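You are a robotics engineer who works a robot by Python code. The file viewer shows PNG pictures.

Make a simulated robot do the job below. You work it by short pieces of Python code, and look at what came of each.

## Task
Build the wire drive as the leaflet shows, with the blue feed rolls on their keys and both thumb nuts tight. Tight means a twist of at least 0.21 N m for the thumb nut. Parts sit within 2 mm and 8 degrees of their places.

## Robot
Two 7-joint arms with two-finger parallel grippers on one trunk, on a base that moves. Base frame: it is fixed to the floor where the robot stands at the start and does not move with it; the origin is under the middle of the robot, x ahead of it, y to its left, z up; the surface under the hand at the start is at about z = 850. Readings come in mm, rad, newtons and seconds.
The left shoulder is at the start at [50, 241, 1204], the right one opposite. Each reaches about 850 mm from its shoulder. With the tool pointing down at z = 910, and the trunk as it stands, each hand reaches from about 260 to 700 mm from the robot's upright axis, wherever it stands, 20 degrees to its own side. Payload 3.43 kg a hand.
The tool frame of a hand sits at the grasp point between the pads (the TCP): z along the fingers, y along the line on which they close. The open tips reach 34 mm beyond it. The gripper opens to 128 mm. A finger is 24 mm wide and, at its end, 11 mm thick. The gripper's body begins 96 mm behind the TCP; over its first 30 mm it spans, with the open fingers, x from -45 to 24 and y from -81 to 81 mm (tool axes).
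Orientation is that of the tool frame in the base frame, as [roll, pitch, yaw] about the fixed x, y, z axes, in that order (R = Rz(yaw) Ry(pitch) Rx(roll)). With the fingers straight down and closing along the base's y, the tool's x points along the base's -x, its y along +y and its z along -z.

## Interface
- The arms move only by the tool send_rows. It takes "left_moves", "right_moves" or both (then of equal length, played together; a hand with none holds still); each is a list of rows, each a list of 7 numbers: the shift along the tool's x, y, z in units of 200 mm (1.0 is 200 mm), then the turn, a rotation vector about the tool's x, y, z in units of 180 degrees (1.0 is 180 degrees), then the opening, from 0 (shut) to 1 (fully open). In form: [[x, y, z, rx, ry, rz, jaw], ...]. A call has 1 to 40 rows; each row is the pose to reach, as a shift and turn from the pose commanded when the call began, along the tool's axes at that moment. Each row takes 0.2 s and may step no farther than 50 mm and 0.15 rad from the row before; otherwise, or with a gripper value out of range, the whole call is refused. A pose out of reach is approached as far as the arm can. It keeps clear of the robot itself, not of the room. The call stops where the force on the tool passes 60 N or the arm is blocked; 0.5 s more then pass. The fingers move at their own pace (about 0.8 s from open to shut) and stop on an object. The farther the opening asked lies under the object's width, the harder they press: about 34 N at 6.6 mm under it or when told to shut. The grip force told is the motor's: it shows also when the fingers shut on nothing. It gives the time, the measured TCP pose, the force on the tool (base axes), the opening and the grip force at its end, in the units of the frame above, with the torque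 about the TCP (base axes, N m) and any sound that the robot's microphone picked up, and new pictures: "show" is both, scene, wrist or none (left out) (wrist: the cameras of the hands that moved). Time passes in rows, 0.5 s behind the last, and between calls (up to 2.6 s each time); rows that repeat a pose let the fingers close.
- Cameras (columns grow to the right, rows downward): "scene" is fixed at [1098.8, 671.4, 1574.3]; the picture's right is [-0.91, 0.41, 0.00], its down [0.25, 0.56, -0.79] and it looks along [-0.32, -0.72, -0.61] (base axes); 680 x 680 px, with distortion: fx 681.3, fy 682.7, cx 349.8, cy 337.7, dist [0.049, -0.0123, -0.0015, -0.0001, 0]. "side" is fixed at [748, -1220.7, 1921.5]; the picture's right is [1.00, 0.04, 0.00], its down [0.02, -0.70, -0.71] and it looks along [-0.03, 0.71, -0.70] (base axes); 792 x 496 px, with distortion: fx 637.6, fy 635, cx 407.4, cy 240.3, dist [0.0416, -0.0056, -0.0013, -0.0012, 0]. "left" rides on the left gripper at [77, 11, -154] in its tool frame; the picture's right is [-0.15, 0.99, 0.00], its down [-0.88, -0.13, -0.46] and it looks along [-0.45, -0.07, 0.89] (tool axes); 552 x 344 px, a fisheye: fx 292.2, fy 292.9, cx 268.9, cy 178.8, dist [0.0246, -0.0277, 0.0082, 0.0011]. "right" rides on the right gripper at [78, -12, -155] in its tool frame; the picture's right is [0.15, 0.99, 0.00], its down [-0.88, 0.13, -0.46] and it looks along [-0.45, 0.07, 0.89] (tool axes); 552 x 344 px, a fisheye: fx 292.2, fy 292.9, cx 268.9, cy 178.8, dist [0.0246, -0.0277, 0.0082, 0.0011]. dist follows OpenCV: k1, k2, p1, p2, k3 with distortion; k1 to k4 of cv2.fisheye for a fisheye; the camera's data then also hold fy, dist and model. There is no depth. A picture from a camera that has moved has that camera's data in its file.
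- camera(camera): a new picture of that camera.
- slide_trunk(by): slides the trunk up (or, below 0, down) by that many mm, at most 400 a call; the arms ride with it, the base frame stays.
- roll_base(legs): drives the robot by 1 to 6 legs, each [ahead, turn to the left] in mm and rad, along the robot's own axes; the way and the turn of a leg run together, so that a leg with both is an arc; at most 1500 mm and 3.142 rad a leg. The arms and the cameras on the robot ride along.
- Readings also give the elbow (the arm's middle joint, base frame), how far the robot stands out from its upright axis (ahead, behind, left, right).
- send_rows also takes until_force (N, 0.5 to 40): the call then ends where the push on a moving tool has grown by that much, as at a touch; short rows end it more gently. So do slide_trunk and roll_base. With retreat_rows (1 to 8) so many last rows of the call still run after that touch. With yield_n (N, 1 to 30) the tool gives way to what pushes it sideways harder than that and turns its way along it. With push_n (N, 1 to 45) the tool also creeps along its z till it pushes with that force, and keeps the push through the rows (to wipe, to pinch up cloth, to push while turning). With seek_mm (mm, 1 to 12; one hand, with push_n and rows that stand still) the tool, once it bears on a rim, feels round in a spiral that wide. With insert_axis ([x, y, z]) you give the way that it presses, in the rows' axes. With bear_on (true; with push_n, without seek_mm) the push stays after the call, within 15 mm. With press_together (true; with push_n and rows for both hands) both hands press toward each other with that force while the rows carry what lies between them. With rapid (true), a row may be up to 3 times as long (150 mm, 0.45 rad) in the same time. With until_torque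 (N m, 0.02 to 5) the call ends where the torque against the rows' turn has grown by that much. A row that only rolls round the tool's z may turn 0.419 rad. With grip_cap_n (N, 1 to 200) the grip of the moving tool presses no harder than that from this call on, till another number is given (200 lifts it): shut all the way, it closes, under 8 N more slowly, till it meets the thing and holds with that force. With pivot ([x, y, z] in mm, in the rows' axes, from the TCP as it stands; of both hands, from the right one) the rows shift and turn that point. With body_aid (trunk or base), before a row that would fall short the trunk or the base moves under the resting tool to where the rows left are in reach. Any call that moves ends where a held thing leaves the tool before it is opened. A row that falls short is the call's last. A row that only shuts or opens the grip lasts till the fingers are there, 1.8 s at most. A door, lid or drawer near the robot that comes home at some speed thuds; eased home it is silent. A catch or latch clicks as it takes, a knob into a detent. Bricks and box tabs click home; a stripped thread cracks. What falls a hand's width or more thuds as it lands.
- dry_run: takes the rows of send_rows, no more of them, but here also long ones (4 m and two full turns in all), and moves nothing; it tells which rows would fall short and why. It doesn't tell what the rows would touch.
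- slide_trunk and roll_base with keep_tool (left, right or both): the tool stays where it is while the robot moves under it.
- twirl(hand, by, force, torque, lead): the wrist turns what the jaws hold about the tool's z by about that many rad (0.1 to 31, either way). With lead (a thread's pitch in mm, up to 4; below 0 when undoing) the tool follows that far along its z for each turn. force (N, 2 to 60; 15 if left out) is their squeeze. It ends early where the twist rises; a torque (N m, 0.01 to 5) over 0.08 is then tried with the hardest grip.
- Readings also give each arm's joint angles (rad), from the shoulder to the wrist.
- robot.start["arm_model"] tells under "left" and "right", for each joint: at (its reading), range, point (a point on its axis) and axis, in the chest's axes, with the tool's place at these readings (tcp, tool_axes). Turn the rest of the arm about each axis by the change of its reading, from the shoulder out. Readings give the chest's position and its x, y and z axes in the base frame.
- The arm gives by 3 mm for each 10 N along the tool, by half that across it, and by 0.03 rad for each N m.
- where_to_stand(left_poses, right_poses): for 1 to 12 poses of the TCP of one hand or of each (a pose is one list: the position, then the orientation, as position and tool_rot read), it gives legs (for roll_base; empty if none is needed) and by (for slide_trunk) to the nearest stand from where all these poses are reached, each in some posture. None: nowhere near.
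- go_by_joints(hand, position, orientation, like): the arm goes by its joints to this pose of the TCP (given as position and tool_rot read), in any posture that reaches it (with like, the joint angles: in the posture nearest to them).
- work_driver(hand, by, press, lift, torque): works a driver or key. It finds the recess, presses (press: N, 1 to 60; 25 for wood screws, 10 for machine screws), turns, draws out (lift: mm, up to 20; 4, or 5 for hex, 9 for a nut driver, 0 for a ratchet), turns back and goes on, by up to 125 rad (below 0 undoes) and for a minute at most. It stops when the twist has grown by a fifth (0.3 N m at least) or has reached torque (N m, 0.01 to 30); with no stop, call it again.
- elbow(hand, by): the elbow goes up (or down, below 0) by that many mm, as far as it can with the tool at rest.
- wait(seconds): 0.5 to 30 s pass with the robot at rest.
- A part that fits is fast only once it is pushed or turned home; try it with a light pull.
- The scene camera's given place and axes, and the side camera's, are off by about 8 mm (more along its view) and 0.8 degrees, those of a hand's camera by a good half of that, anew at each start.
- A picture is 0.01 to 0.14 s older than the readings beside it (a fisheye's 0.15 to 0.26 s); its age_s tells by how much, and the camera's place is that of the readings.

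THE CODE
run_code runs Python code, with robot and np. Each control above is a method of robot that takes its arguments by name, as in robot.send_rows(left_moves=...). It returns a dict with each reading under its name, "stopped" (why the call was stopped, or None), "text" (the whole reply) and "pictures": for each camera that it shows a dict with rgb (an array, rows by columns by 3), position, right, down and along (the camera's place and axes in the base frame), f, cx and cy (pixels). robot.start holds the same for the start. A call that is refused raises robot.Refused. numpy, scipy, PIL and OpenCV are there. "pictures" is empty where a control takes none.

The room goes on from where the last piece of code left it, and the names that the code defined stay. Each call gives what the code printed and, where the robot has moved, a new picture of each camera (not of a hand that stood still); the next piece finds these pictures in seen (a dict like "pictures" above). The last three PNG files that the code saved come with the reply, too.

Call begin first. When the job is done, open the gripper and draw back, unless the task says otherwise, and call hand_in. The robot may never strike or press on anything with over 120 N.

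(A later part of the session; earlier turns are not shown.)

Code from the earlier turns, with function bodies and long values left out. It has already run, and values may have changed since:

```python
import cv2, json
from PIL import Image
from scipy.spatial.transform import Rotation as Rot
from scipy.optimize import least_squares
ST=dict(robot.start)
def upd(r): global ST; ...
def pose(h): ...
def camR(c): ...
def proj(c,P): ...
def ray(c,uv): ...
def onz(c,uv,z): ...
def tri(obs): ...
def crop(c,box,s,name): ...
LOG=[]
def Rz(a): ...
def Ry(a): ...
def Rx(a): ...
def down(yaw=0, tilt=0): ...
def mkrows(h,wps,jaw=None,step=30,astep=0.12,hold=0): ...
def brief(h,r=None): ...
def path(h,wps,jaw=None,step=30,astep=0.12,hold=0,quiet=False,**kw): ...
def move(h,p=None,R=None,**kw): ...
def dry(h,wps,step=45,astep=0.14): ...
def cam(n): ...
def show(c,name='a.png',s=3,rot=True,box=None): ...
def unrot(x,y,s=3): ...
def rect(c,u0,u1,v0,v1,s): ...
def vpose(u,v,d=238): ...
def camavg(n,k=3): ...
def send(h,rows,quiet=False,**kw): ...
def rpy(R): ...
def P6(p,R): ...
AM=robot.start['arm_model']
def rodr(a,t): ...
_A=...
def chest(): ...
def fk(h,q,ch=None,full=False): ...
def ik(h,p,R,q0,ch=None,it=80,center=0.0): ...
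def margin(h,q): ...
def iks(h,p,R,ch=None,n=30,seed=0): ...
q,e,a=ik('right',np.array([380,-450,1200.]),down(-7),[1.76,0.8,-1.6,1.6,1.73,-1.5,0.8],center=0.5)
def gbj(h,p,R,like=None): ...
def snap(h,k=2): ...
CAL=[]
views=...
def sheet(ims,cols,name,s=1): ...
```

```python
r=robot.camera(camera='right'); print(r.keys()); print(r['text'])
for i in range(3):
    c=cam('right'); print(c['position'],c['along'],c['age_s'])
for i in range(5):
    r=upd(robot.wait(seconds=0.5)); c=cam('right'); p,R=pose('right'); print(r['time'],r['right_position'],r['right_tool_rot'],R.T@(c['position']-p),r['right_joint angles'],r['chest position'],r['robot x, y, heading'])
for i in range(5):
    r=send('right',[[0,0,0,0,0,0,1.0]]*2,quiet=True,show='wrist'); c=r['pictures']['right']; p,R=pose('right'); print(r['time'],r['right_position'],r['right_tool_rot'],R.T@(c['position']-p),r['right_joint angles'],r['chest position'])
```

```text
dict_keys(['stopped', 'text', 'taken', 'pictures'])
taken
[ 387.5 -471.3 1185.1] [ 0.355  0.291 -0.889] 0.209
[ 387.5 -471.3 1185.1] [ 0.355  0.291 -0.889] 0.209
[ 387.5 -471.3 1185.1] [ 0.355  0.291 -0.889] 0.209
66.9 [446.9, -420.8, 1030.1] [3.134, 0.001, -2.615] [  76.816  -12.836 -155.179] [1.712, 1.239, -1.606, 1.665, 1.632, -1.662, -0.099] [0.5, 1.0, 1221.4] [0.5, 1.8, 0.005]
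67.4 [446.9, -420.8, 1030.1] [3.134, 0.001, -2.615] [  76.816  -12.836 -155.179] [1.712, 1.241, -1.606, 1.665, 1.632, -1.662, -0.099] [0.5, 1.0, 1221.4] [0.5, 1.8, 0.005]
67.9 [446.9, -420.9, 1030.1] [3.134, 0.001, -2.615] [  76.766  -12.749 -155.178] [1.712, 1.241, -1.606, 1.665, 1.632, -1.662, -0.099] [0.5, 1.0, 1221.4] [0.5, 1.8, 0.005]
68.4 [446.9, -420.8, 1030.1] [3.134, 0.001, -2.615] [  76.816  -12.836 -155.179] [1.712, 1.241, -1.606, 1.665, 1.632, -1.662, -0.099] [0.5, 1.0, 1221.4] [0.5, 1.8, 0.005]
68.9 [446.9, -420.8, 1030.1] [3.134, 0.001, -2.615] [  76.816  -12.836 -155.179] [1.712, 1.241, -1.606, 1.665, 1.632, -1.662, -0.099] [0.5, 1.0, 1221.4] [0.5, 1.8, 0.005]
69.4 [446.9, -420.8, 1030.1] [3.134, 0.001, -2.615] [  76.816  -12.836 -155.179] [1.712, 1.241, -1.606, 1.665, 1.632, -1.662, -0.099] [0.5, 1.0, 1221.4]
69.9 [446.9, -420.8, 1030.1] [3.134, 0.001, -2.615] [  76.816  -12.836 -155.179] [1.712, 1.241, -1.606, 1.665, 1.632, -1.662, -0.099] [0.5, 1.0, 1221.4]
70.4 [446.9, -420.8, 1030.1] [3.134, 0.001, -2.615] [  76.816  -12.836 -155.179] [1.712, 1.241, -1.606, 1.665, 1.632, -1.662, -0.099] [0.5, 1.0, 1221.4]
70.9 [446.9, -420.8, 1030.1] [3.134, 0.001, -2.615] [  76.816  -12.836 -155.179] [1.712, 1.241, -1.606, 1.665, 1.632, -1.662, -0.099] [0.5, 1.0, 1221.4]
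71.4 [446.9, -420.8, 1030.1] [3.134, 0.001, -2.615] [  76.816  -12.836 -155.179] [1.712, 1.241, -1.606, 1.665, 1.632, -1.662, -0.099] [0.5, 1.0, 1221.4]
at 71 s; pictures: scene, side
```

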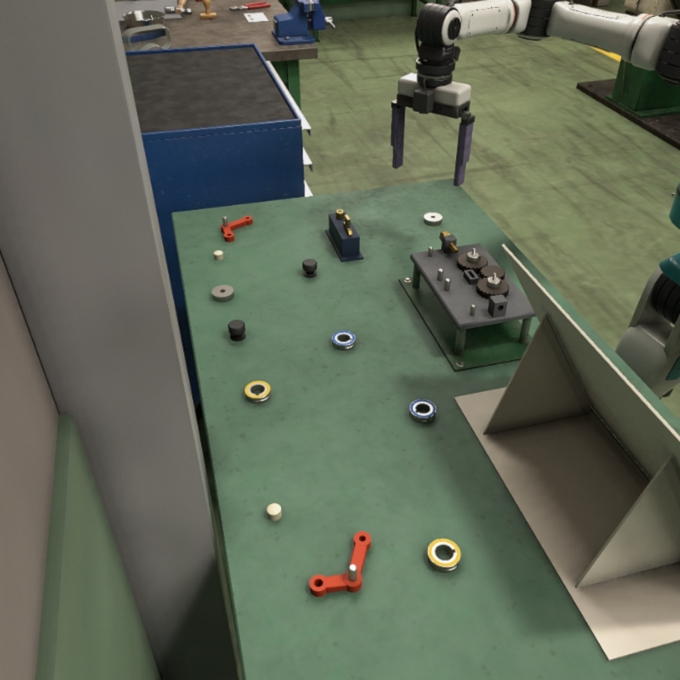

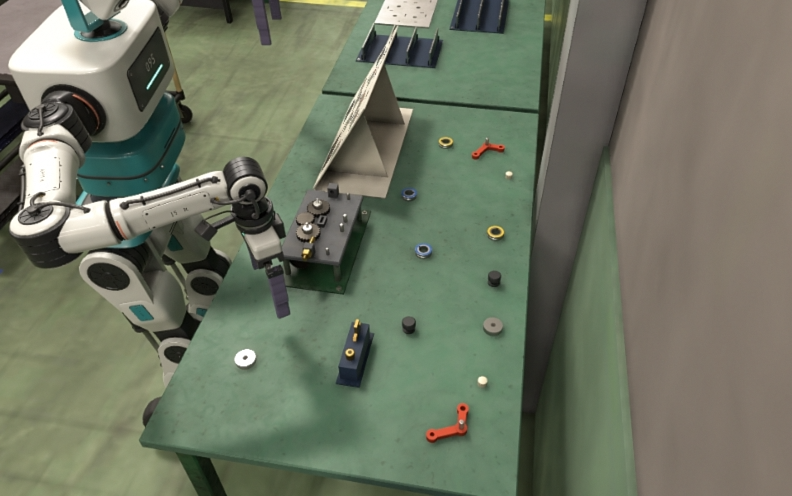

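```python
def gmask(h):
    m=np.full((344,552),255,np.uint8)
    if h=='right':
        poly=[(0,344),(5,310),(35,262),(45,225),(70,205),(135,140),(168,118),(192,120),(194,165),(152,228),(380,252),(352,185),(355,145),(378,143),(410,172),(490,250),(500,300),(530,344)]
    else:
        poly=[(30,344),(62,300),(70,255),(145,178),(172,146),(195,150),(198,188),(172,253),(402,228),(352,165),(352,122),(378,122),(415,145),(480,205),(505,225),(510,270),(545,320),(552,344)]
    cv2.fillPoly(m,[np.array(poly,np.int32)],0); return m
GM={h:gmask(h) for h in('left','right')}
def withpose(c,p,Rc):
    d=dict(c); d['position']=np.array(p); d['right'],d['down'],d['along']=Rc[0],Rc[1],Rc[2]; return d
def orth(M): u,s,v=np.linalg.svd(M); return u@v
def corr(c,x):  # apply mount correction x (in camera axes): shift, rotvec
    Rc=orth(camR(c)); return withpose(c,c['position']+Rc.T@x[:3],(Rc.T@Rot.from_rotvec(x[3:6]).as_matrix()).T)
def topv(c,x0,x1,y0,y1,z,s,img=None,interp=cv2.INTER_CUBIC):
    # picture: up=+x, left=+y
    Y,X=np.meshgrid(y1-np.arange(int(round((y1-y0)*s)))/s,x1-np.arange(int(round((x1-x0)*s)))/s)
    P=np.c_[X.ravel(),Y.ravel(),np.full(X.size,z)]
    uv=proj(c,P).astype(np.float32).reshape(*X.shape,2)
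    return cv2.remap(c['rgb'] if img is None else img,uv[...,0],uv[...,1],interp)
def greenmask(c):
    r=c['rgb'].astype(float); r=cv2.GaussianBlur(r,(0,0),1.2)
    m=(r[...,1]>r[...,0]*1.07)&(r[...,1]>r[...,2]*1.15)&(r[...,1]>60)&(r[...,2]>0.8*r[...,0])
    m=cv2.morphologyEx(m.astype(np.uint8)*255,cv2.MORPH_CLOSE,np.ones((5,5),np.uint8))
    return cv2.erode(m&GM[c['h']],np.ones((9,9),np.uint8))
def hp(c):
    g=np.log(c['rgb'].astype(np.float32)[...,1]+5); return cv2.GaussianBlur(g,(0,0),0.7)-cv2.GaussianBlur(g,(0,0),3.0)
# roll hole centre as first estimate
def holec(c,P,win=14):
    u=proj(c,P)[0]; g=c['rgb'].astype(float)[...,0]
    for w in(win,8):
        x0,y0=int(u[0])-w,int(u[1])-w; sub=g[y0:y0+2*w+1,x0:x0+2*w+1]
        gm=c['rgb'][y0:y0+2*w+1,x0:x0+2*w+1].astype(float); 
        wt=np.clip(np.percentile(sub,70)*0.85-sub,0,None)*(gm[...,1]<gm[...,0]*1.15+ (0 if w>8 else 99))
        wt=np.minimum(wt,wt.max()*0.5)
        Y,X=np.mgrid[y0:y0+2*w+1,x0:x0+2*w+1]; u=np.array([(wt*X).sum(),(wt*Y).sum()])/wt.sum()
    return u
cs=[(224,68),(715,77),(1204,107),(1701,132),(229,454),(717,389),(1219,417),(1723,397),(261,708),(777,726),(1269,746),(1748,753),(284,989),(766,1052),(1226,957)]
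uvs=[]
for i,(c,(x,y)) in enumerate(zip(CAL,cs)):
    u=np.array([x/0.9-552*(i%4),y/0.9-344*(i//4)]); uvs.append(holec(c,c['position']+ray(c,u)*200,8))
f=lambda x: np.concatenate([proj(corr(c,x),x[6:9])[0]-u for c,u in zip(CAL,uvs)]+[x[:3]/4*.5,x[3:6]/0.008*.5])
o=least_squares(f,np.r_[np.zeros(6),393,-484,860],x_scale=[1,1,1,.003,.003,.003,1,1,1]); print(o.x,o.fun[:30].std()); X0=o.x[:6]
ims=[]
for c in CAL:
    cc=corr(c,X0); a=topv(cc,280,600,-640,-300,850,1.2,hp(c)); mk=topv(cc,280,600,-640,-300,850,1.2,greenmask(c),cv2.INTER_NEAREST)
    ims.append(np.repeat((np.clip(128+a*2500,0,255)*(mk>0)).astype(np.uint8)[...,None],3,2))
sheet(ims,4,'a.png')
```

```text
[  -2.753    1.715   -4.747   -0.      -0.004    0.011  387.506 -484.724  861.073] 0.7385325376090105
at 71 s; pictures: a.png
```

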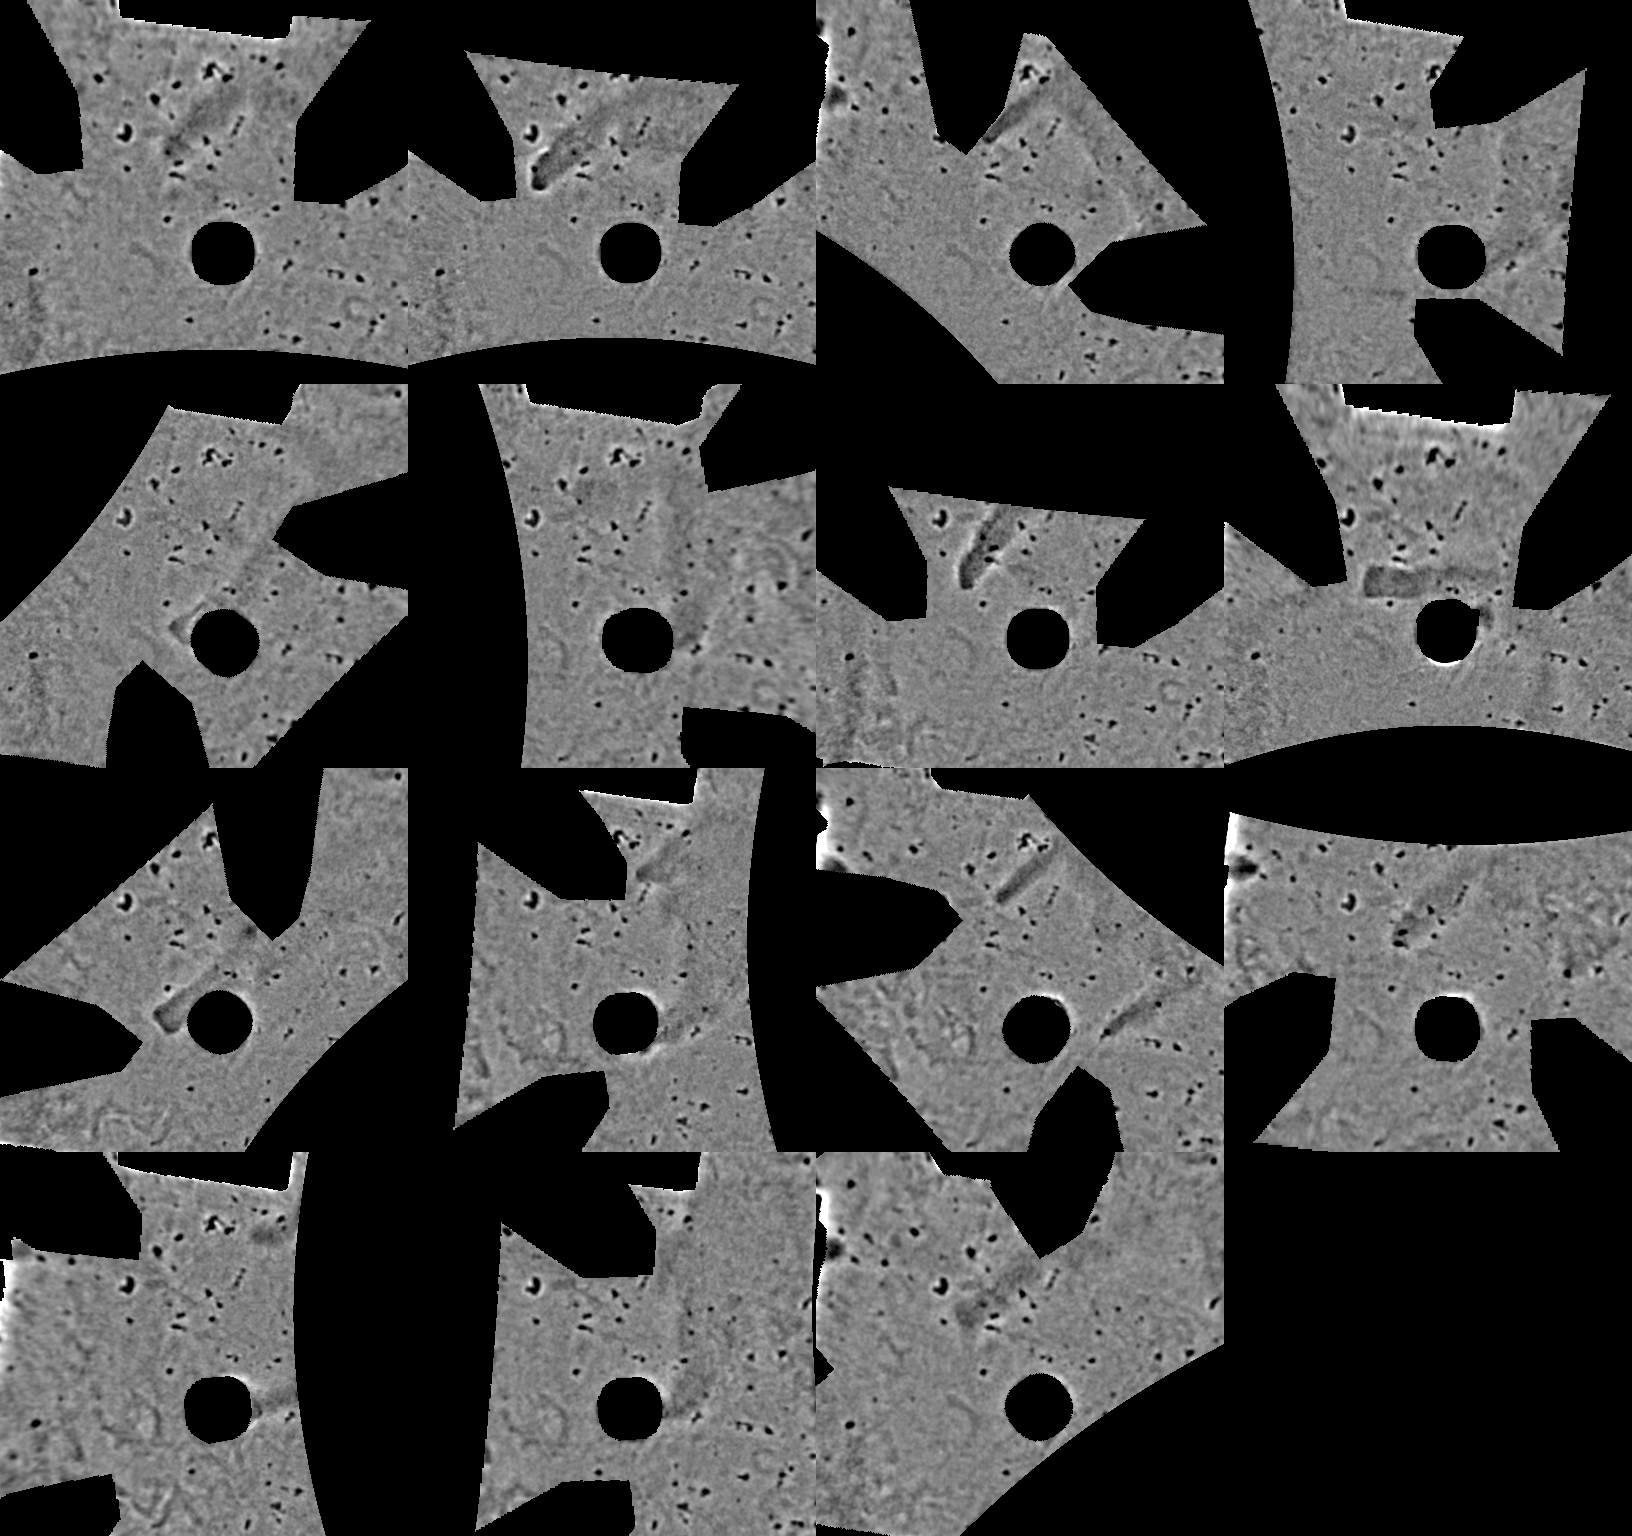

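```python
from scipy import ndimage as ndi
def speck_obs(cams,box,z=850,s=2.0,thr=-0.03,srch=4):
    x0,x1,y0,y1=box; A=[];M=[]
    for c in cams:
        A.append(topv(c,x0,x1,y0,y1,z,s,hp(c))); M.append(topv(c,x0,x1,y0,y1,z,s,greenmask(c),cv2.INTER_NEAREST)>0)
    A=np.array(A);M=np.array(M); cnt=M.sum(0)
    mos=np.nan_to_num(np.nanmedian(np.where(M,A,np.nan),0)).astype(np.float32)
    sm=cv2.GaussianBlur(mos,(0,0),1.5)
    pk=np.argwhere((sm==ndi.minimum_filter(sm,15))&(sm<thr)&(cnt>=3))
    W=int(7*s); S=int(srch*s); obs=[]; Ls=[]
    for (r,cc) in pk:
        if min(r,cc)<W+S or r>=mos.shape[0]-W-S or cc>=mos.shape[1]-W-S: continue
        T=mos[r-W:r+W+1,cc-W:cc+W+1]; oo=[]
        if T.max()>0.08: continue
        for i,c in enumerate(cams):
            if not M[i,r-W-2:r+W+3,cc-W-2:cc+W+3].all(): continue
            res=cv2.matchTemplate(A[i,r-W-S:r+W+S+1,cc-W-S:cc+W+S+1],T,cv2.TM_CCOEFF_NORMED)
            a,b=np.unravel_index(res.argmax(),res.shape)
            if res[a,b]<0.72 or min(a,b)==0 or max(a,b)==2*S: continue
            da=0.5*(res[a-1,b]-res[a+1,b])/(res[a-1,b]-2*res[a,b]+res[a+1,b]); db=0.5*(res[a,b-1]-res[a,b+1])/(res[a,b-1]-2*res[a,b]+res[a,b+1])
            P=np.array([x1-(r+a+da-S)/s,y1-(cc+b+db-S)/s,z]); oo.append((i,proj(c,P)[0]))
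        if len(oo)>=3:
            obs+=[(i,len(Ls),u) for i,u in oo]; Ls.append([x1-r/s,y1-cc/s])
    return obs,np.array(Ls),mos
import warnings; warnings.filterwarnings('ignore')
def ba(cams,obs,Ls,X0,sp=0.5,sa=0.002,intr=False,z0=850):
    n=len(cams); I=np.array([o[0] for o in obs]);Lj=np.array([o[1] for o in obs]);U=np.array([o[2] for o in obs])
    def mk(x):
        out=[]
        for i,c in enumerate(cams):
            d=corr(c,x[:6]+x[11+6*i:17+6*i])
            if intr: d['f']=c['f']*(1+x[7]); d['fy']=c['fy']*(1+x[7]+x[10]); d['cx']=c['cx']+x[8]; d['cy']=c['cy']+x[9]
            out.append(d)
        return out
    def f(x):
        cs=mk(x); L=np.c_[x[11+6*n:].reshape(-1,2),np.full(len(Ls),x[6])]; res=np.zeros_like(U)
        for i in range(n):
            k=I==i
            if k.any(): res[k]=proj(cs[i],L[Lj[k]])-U[k]
        res=res.ravel()/0.15; res=res/np.sqrt(1+(res/3)**2)**0.5
        return np.r_[res,(x[11:11+6*n].reshape(n,6)/([sp]*3+[sa]*3)).ravel(),x[:3]/5,x[3:6]/0.01,x[7]/0.01,x[8:10]/3,x[10]/0.003]
    x=np.r_[X0,z0,0,0,0,0,np.zeros(6*n),Ls.ravel()]
    o=least_squares(f,x,x_scale='jac',max_nfev=15)
    cov=np.linalg.inv(o.jac.T@o.jac)
    print('mount',o.x[:3],o.x[3:6]*1000,'z',o.x[6],'intr',o.x[7:11],'\n sd',np.sqrt(np.diag(cov))[:11]*[1,1,1,1e3,1e3,1e3,1,1,1,1,1],'px rms',o.fun[:2*len(U)].std()*0.15)
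    return o.x,mk(o.x)
cs=[corr(c,X0) for c in CAL]
for it in range(2):
    obs,Ls,mos=speck_obs(cs,(270,600,-660,-290)); print(len(obs),len(Ls),np.bincount([o[0] for o in obs]))
    x,cs=ba(CAL,obs,Ls,X0); X0=x[:6]
d=x[11:11+6*len(CAL)].reshape(-1,6)*[1,1,1,1e3,1e3,1e3]; print(d,d.std(0))
x2,cs2=ba(CAL,obs,Ls,X0,intr=True)
# true camera in reported tool frame
T=np.array([np.r_[c['tR'].T@(k['position']-c['tp']),Rot.from_matrix(c['tR'].T@camR(k).T).as_rotvec()*1000] for c,k in zip(CAL,cs)]); print(T-T.mean(0),T.mean(0),T.std(0))
```

```text
449 52 [39 30 32 21 26 35 29 32 19 23 38 34 28 35 28]
mount [-2.61   1.657 -3.626] [-0.635 -3.792 10.754] z 850.1413817902522 intr [0. 0. 0. 0.] 
 sd [0.287 0.46  1.073 0.649 1.508 2.46  0.912 0.01  3.    3.    0.003] px rms 0.09565006472573684
504 60 [44 32 34 23 31 39 35 38 20 27 43 35 32 40 31]
mount [-2.644  1.467 -3.381] [-0.924 -3.561 10.144] z 849.942918096564 intr [ 0.  0. -0.  0.] 
 sd [0.277 0.452 1.06  0.636 1.46  2.397 0.901 0.01  3.    3.    0.003] px rms 0.09264220550799808
[[-0.118  0.099  0.33   2.523  1.297 -1.719]
 [-0.726  0.213  0.083  1.426 -0.653 -0.875]
 [ 0.398  0.226  0.86  -0.461  3.307 -3.597]
 [ 0.021  0.225 -0.688 -0.538  2.167 -2.81 ]
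 [ 0.125  0.599 -0.702  0.554  1.163 -3.809]
 [ 0.21  -0.318 -0.146  0.629 -0.243  2.745]
 [-0.188 -0.114 -0.674 -1.348 -0.644  1.775]
 [-0.62  -0.736 -0.323 -1.896 -0.439 -2.045]
 [ 0.504  0.083  0.042 -1.396 -1.811  2.949]
 [ 0.802 -0.27   0.313  0.8    0.716  2.381]
 [-0.333 -0.612  0.205  1.208 -3.854  5.034]
 [-0.103 -0.38   0.152  1.051 -1.712  0.488]
 [ 0.1    0.693  0.7   -1.612  1.434 -1.491]
 [-0.141  0.355 -0.104 -0.975 -0.251 -0.366]
 [ 0.044 -0.047 -0.082 -0.    -0.618  1.746]] [0.386 0.398 0.453 1.257 1.71  2.572]
mount [-2.691  1.792 -3.337] [-0.852 -2.536  9.994] z 850.010945339348 intr [ 0.002  0.243  0.351 -0.001] 
 sd [0.281 0.468 1.095 1.283 1.938 2.407 0.907 0.002 0.42  0.367 0.   ] px rms 0.09015331329632653
[[-0.211  0.496  1.314 -0.825 -0.244 -2.381]
 [-0.794 -1.661 -0.286  1.228  1.875  0.652]
 [-0.267 -0.286 -0.086 -0.912  0.534 -4.558]
 [-0.47  -0.565 -1.03   0.767  1.468 -3.732]
 [-0.253 -0.116  0.849  0.989 -0.046 -5.199]
 [ 0.131 -0.037  0.09   1.31   2.43   2.312]
 [ 0.014 -0.159 -0.012  0.144 -1.42   2.627]
 [ 1.066 -1.022  0.506 -2.391 -0.571 -1.753]
 [ 0.208  0.551 -0.203 -0.867 -5.08   6.023]
 [-0.054  0.939 -0.289 -0.426  1.209  3.732]
 [ 0.133  1.062 -0.078  1.132 -1.875  4.305]
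 [ 0.989  1.472  0.26   0.955 -1.658  2.658]
 [ 0.231  0.098 -1.22  -2.299  1.071 -2.517]
 [ 0.43   0.551  0.079  0.655  0.815 -2.605]
 [-1.155 -1.321  0.105  0.54   1.492  0.435]] [  77.542  -14.061 -159.266 -390.493 -339.057 1406.203] [0.566 0.857 0.609 1.188 1.859 3.389]
at 71 s; pictures: none, as the robot has not moved
```

```python
MC={'right':X0.copy()}; MT={'right':(T.mean(0)[:3],Rot.from_rotvec(T.mean(0)[3:]/1000).as_matrix())}
def fuse(c):
    h=c['h']; a=corr(c,MC[h]); t,Rm=MT[h]
    pb=c['tp']+c['tR']@t; Rb=c['tR']@Rm; Ra=camR(a).T
    Rf=Ra@Rot.from_rotvec(0.4*Rot.from_matrix(Ra.T@Rb).as_rotvec()).as_matrix()
    return withpose(c,0.6*a['position']+0.4*pb,Rf.T)
def tool_of(c):
    t,Rm=MT[c['h']]; R=camR(c).T@Rm.T; return c['position']-R@t,R
def look(h,k=1):
    c=cam(h); p,R=pose(h); c['tp']=p; c['tR']=R; c['h']=h; c['open']=ST[h+'_opening']; c['q']=np.array(ST[h+'_joint angles']); c['raw']=dict(c)
    return fuse(c) if h in MC else c
DV=[]
views=[((520,-150,1010),-7,0),((560,-150,1005),-7,0),((540,-200,1005),-7,-12),((540,-110,1005),-7,0),((520,-130,1005),40,0),((510,-130,1005),83,0),((505,-90,1005),83,20),((520,-150,1005),130,0),((510,-150,1005),168,0),((520,-150,1020),40,0),((520,-170,1005),-50,0),((515,-170,1005),-97,0),((500,-150,1005),-7,25)]
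move('right',(500,-200,1040),down(-7),quiet=True)
for p,y,t in views:
    r=move('right',p,down(y,t),step=25,astep=0.14,hold=2,quiet=True)
    if r['stopped']: break
    DV.append(look('right')); print(DV[-1]['tp'],DV[-1]['q'])
sheet([c['rgb'] for c in DV],4,'a.png',0.9)
sheet([topv(c,430,600,-280,-10,935,2.2) for c in DV],3,'b.png')
```

```text
[ 518.5 -150.3 1009.9] [ 1.644  0.538 -1.604  1.485  1.627 -1.573  1.066]
[ 560.  -149.4 1004.2] [ 1.628  0.431 -1.616  1.241  1.63  -1.569  0.927]
[ 540.8 -200.3 1005.3] [ 1.6    0.475 -1.59   1.1    1.744 -1.731  0.761]
[ 539.1 -109.7 1003.2] [ 1.651  0.384 -1.642  1.323  1.648 -1.546  1.058]
[ 520.5 -130.  1006.2] [ 1.628  0.473 -1.595  1.438  1.621 -1.587  0.26 ]
[ 509.5 -129.5 1006.9] [ 1.602  0.501 -1.569  1.503  1.597 -1.587 -0.443]
[ 505.3  -89.  1003.9] [ 1.471  0.623 -1.438  1.602  1.658 -1.342 -0.487]
[ 520.4 -151.3 1004.2] [ 1.56   0.538 -1.513  1.478  1.555 -1.616 -1.323]
[ 509.  -149.9 1006.1] [ 1.548  0.546 -1.492  1.518  1.55  -1.639 -1.969]
[ 520.6 -150.5 1019.7] [ 1.504  0.52  -1.384  1.468  1.494 -1.716  0.246]
[ 518.8 -169.4 1005.2] [ 1.438  0.564 -1.34   1.491  1.442 -1.723  1.78 ]
[ 516.1 -170.5 1005.1] [ 1.412  0.565 -1.304  1.503  1.422 -1.744  2.599]
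[ 501.7 -152.1 1005.2] [ 1.527  0.691 -1.531  1.99   1.114 -1.524  1.421]
at 97 s; pictures: scene, right, side, a.png, b.png
```

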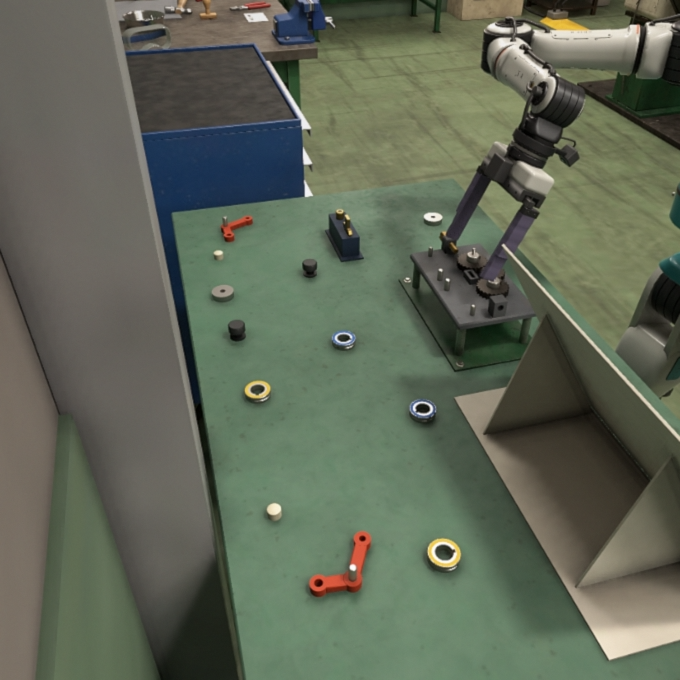

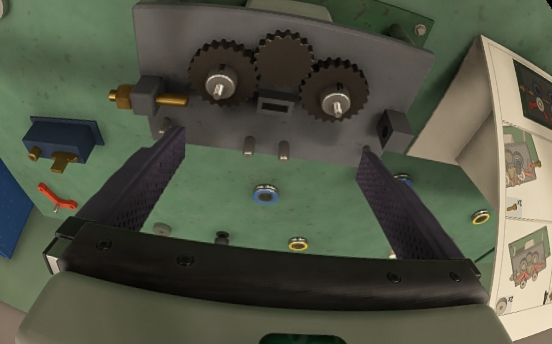

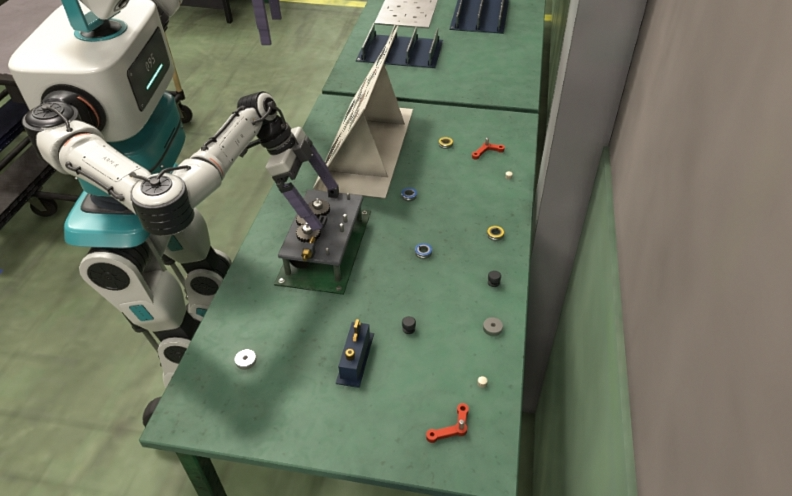

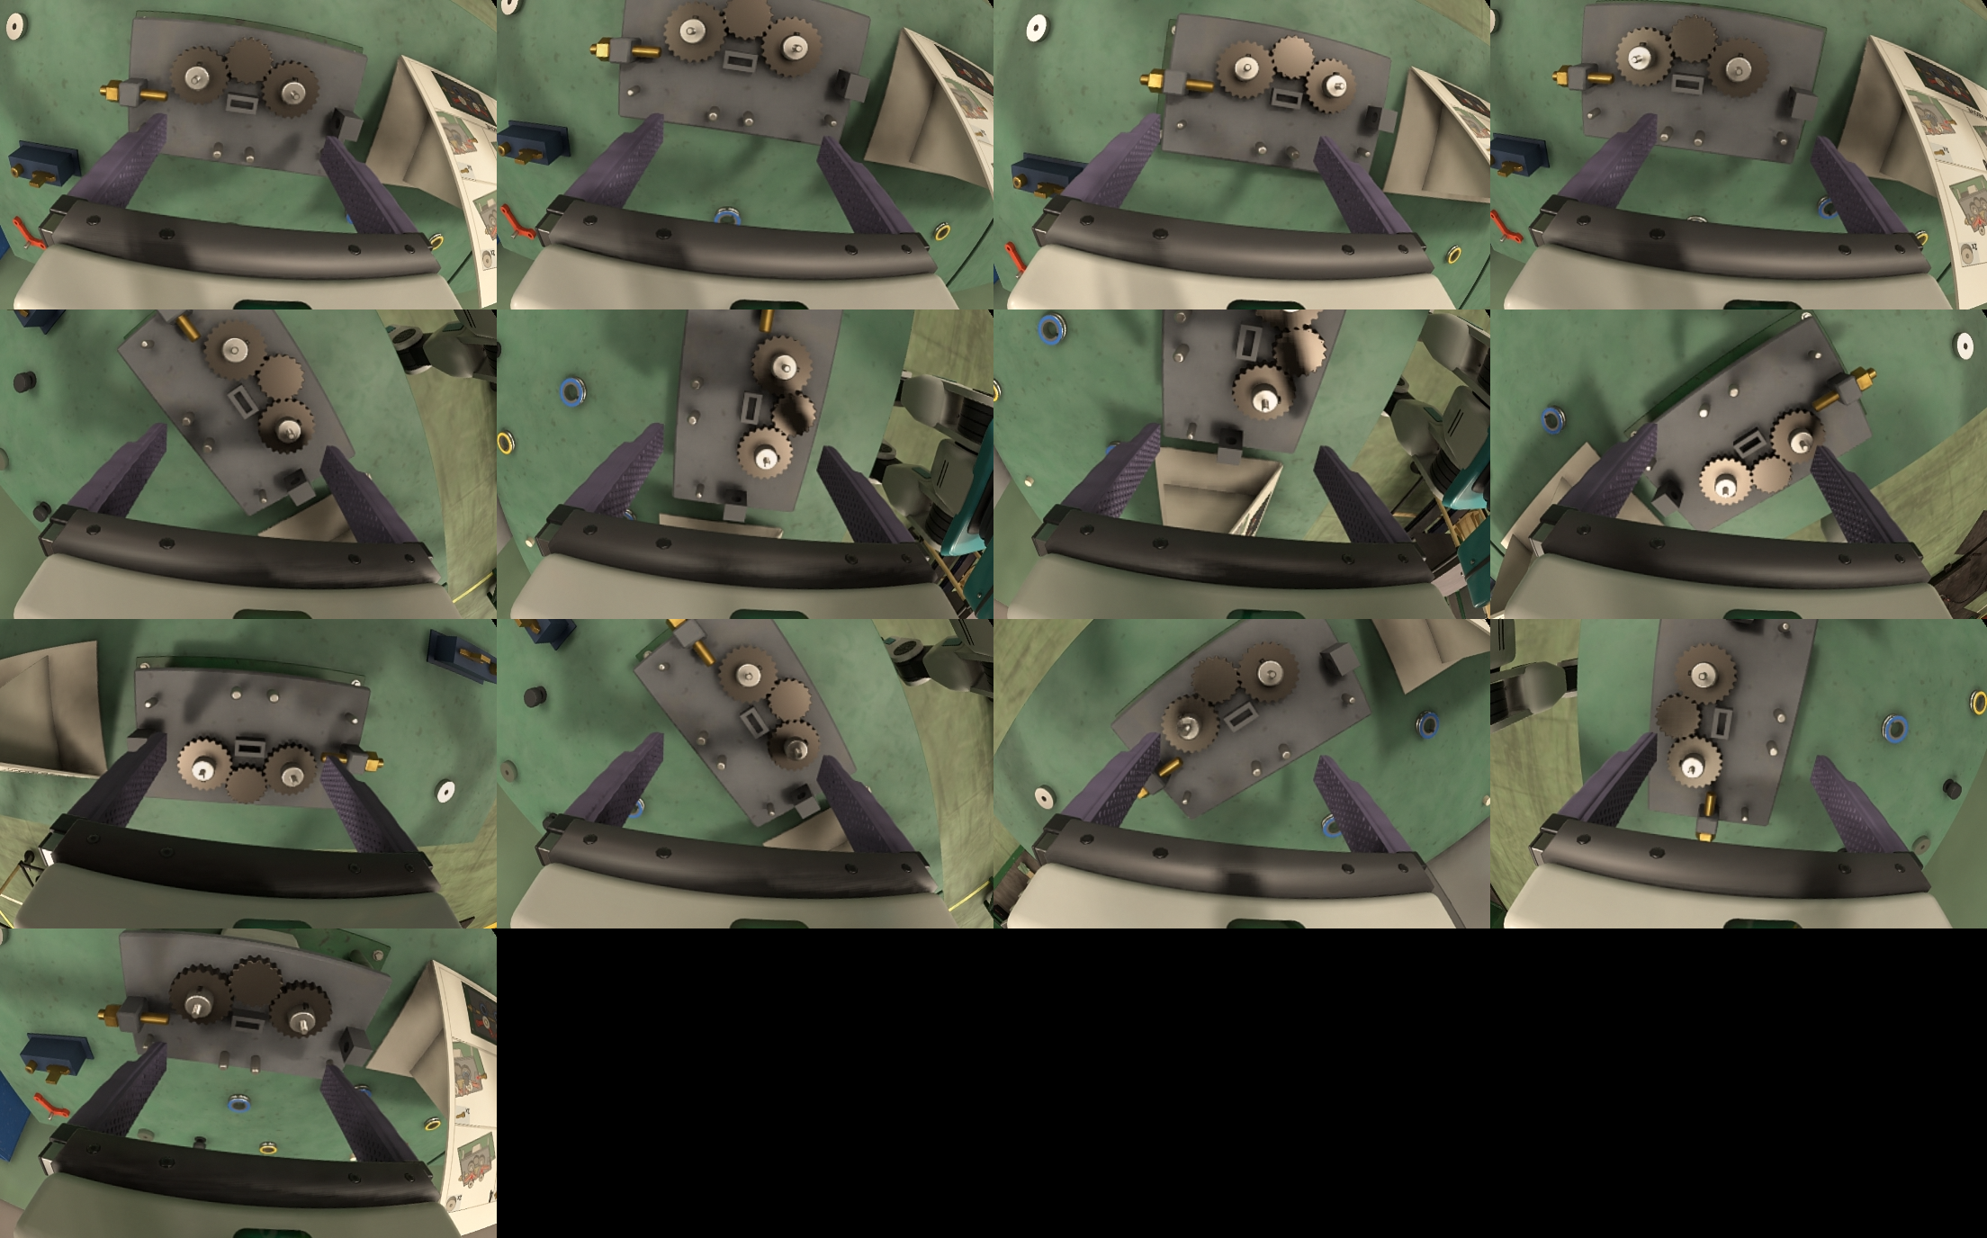

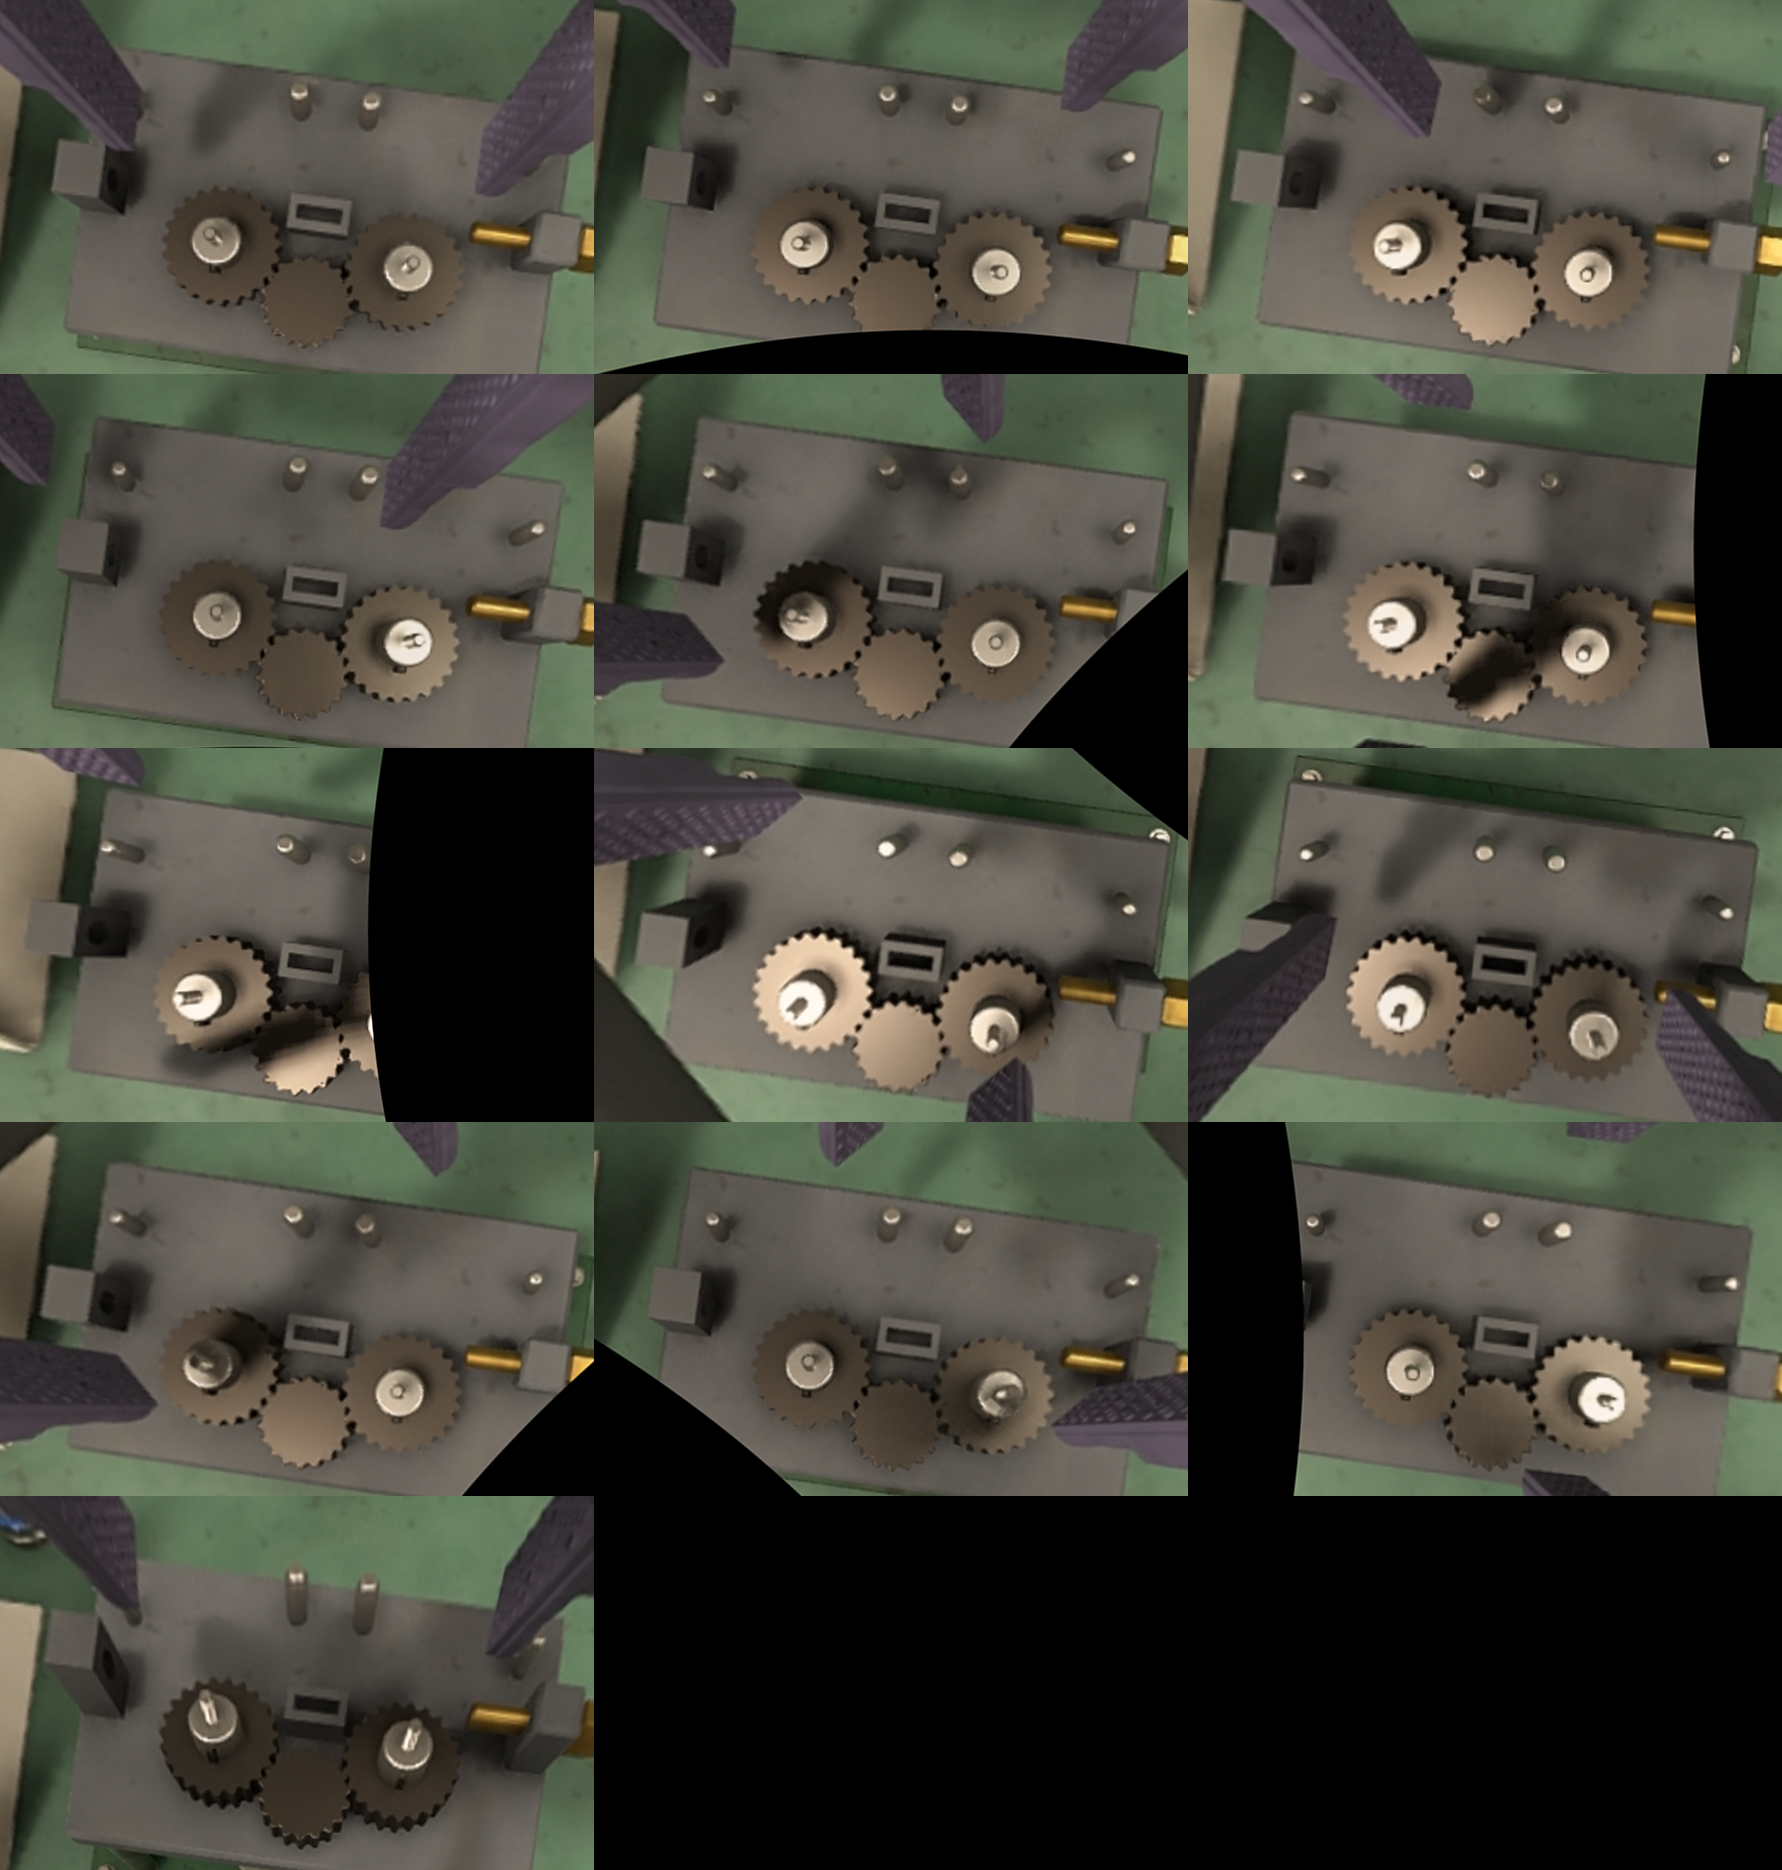

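```python
move('right',(480,-250,1060),down(-7),quiet=True)
def tpick(i,x,y):
    col=x-594*(i%3); row=y-374*(i//3); P=np.array([600-row/2.2,-10-col/2.2,935]); return (DV[i],proj(DV[i],P)[0])
F={'pLo':[(1,710,97),(8,1306,854),(6,107,847),(11,1312,1222),(3,119,469)],
'pLi':[(1,888,93),(8,1485,852),(12,296,1577),(6,285,845),(11,1491,1220),(7,886,849)],
'pRi':[(1,960,104),(8,1557,862),(12,369,1587),(11,1564,1231),(7,958,858)],
'pRo':[(1,1129,157),(8,1726,913),(11,1731,1283),(7,1129,909),(9,536,1279)],
'slot':[(1,907,213),(8,1504,961),(12,316,1705),(6,310,962),(11,1506,1337)],
'hubL':[(1,806,244),(8,1401,1007),(12,213,1720),(6,197,997),(11,1410,1371)],
'hubR':[(1,996,272),(8,1594,1035),(12,407,1749),(11,1602,1401),(4,996,643)],
'studL':[(1,799,243),(12,206,1696),(6,179,998),(11,1412,1373),(3,216,612),(0,210,233)],
'blk':[(1,668,175),(3,84,546),(6,52,927),(10,676,1294),(9,69,1294),(7,665,940)],
'hole':[(0,113,183),(2,1296,183),(6,97,932),(9,107,1304),(12,108,1664)],
'c_fl':[(1,656,323),(3,52,704),(6,69,1067),(12,66,1839)],
'c_bl':[(3,96,419),(6,106,789),(8,1291,781),(10,692,1167)],
'c_br':[(1,1160,106),(8,1756,843),(11,1749,1227),(9,578,1232)],
'gearM':[(0,305,300),(8,1492,1051),(12,304,1794),(6,299,1050),(11,1490,1426)]}
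FP={}
for k,v in F.items():
    FP[k],e=tri([tpick(*a) for a in v]); print(k,FP[k],e)
for a,b in(('pLo','pRo'),('pLi','pRi'),('hubL','hubR'),('c_bl','c_br')):
    d=FP[a]-FP[b]; print(a,np.linalg.norm(d[:2]),np.degrees(np.arctan2(-d[0],d[1])))
show(DV[12],'a.png',5,True,(100,10,440,180))
show(DV[6],'b.png',6,False,(170,0,400,190))
```

```text
pLo [552.834 -66.757 944.379] [0.3, 0.8, 0.5, 0.9, 0.7]
pLi [ 554.111 -144.675  944.036] [1.1, 0.8, 0.7, 2.2, 1.2, 1.4]
pRi [ 549.935 -176.56   943.339] [1.3, 0.5, 0.2, 1.7, 1.5]
pRo [ 527.179 -252.019  940.593] [1.5, 0.7, 1.1, 1.2, 0.8]
slot [ 502.999 -153.047  937.941] [1.0, 1.6, 0.8, 1.6, 1.1]
hubL [ 488.375 -109.462  949.147] [0.4, 0.5, 1.2, 1.4, 0.4]
hubR [ 476.426 -191.776  948.199] [1.8, 0.4, 0.3, 1.3, 1.8]
studL [ 488.511 -109.556  960.787] [1.0, 0.9, 1.5, 0.4, 1.1, 2.2]
blk [517.379 -53.013 952.81 ] [0.9, 0.7, 2.0, 0.8, 1.0, 1.7]
hole [515.285 -64.192 944.399] [2.0, 1.1, 2.0, 0.3, 0.4]
c_fl [450.742 -29.671 920.478] [1.3, 2.0, 1.5, 1.7]
c_bl [584.544 -51.865 926.088] [0.7, 1.0, 1.5, 0.3]
c_br [ 555.141 -275.45   920.759] [1.6, 0.3, 0.4, 1.0]
gearM [ 463.14  -147.755  937.441] [1.3, 0.7, 0.7, 1.3, 1.6]
pLo 187.0300823262005 -7.884041827278634
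pLi 32.15742865175355 -7.461664156440887
hubL 83.17628491873698 -8.259913222247265
c_bl 225.51000788795366 -7.491786081728234
at 98 s; pictures: scene, right, side, a.png, b.png
```

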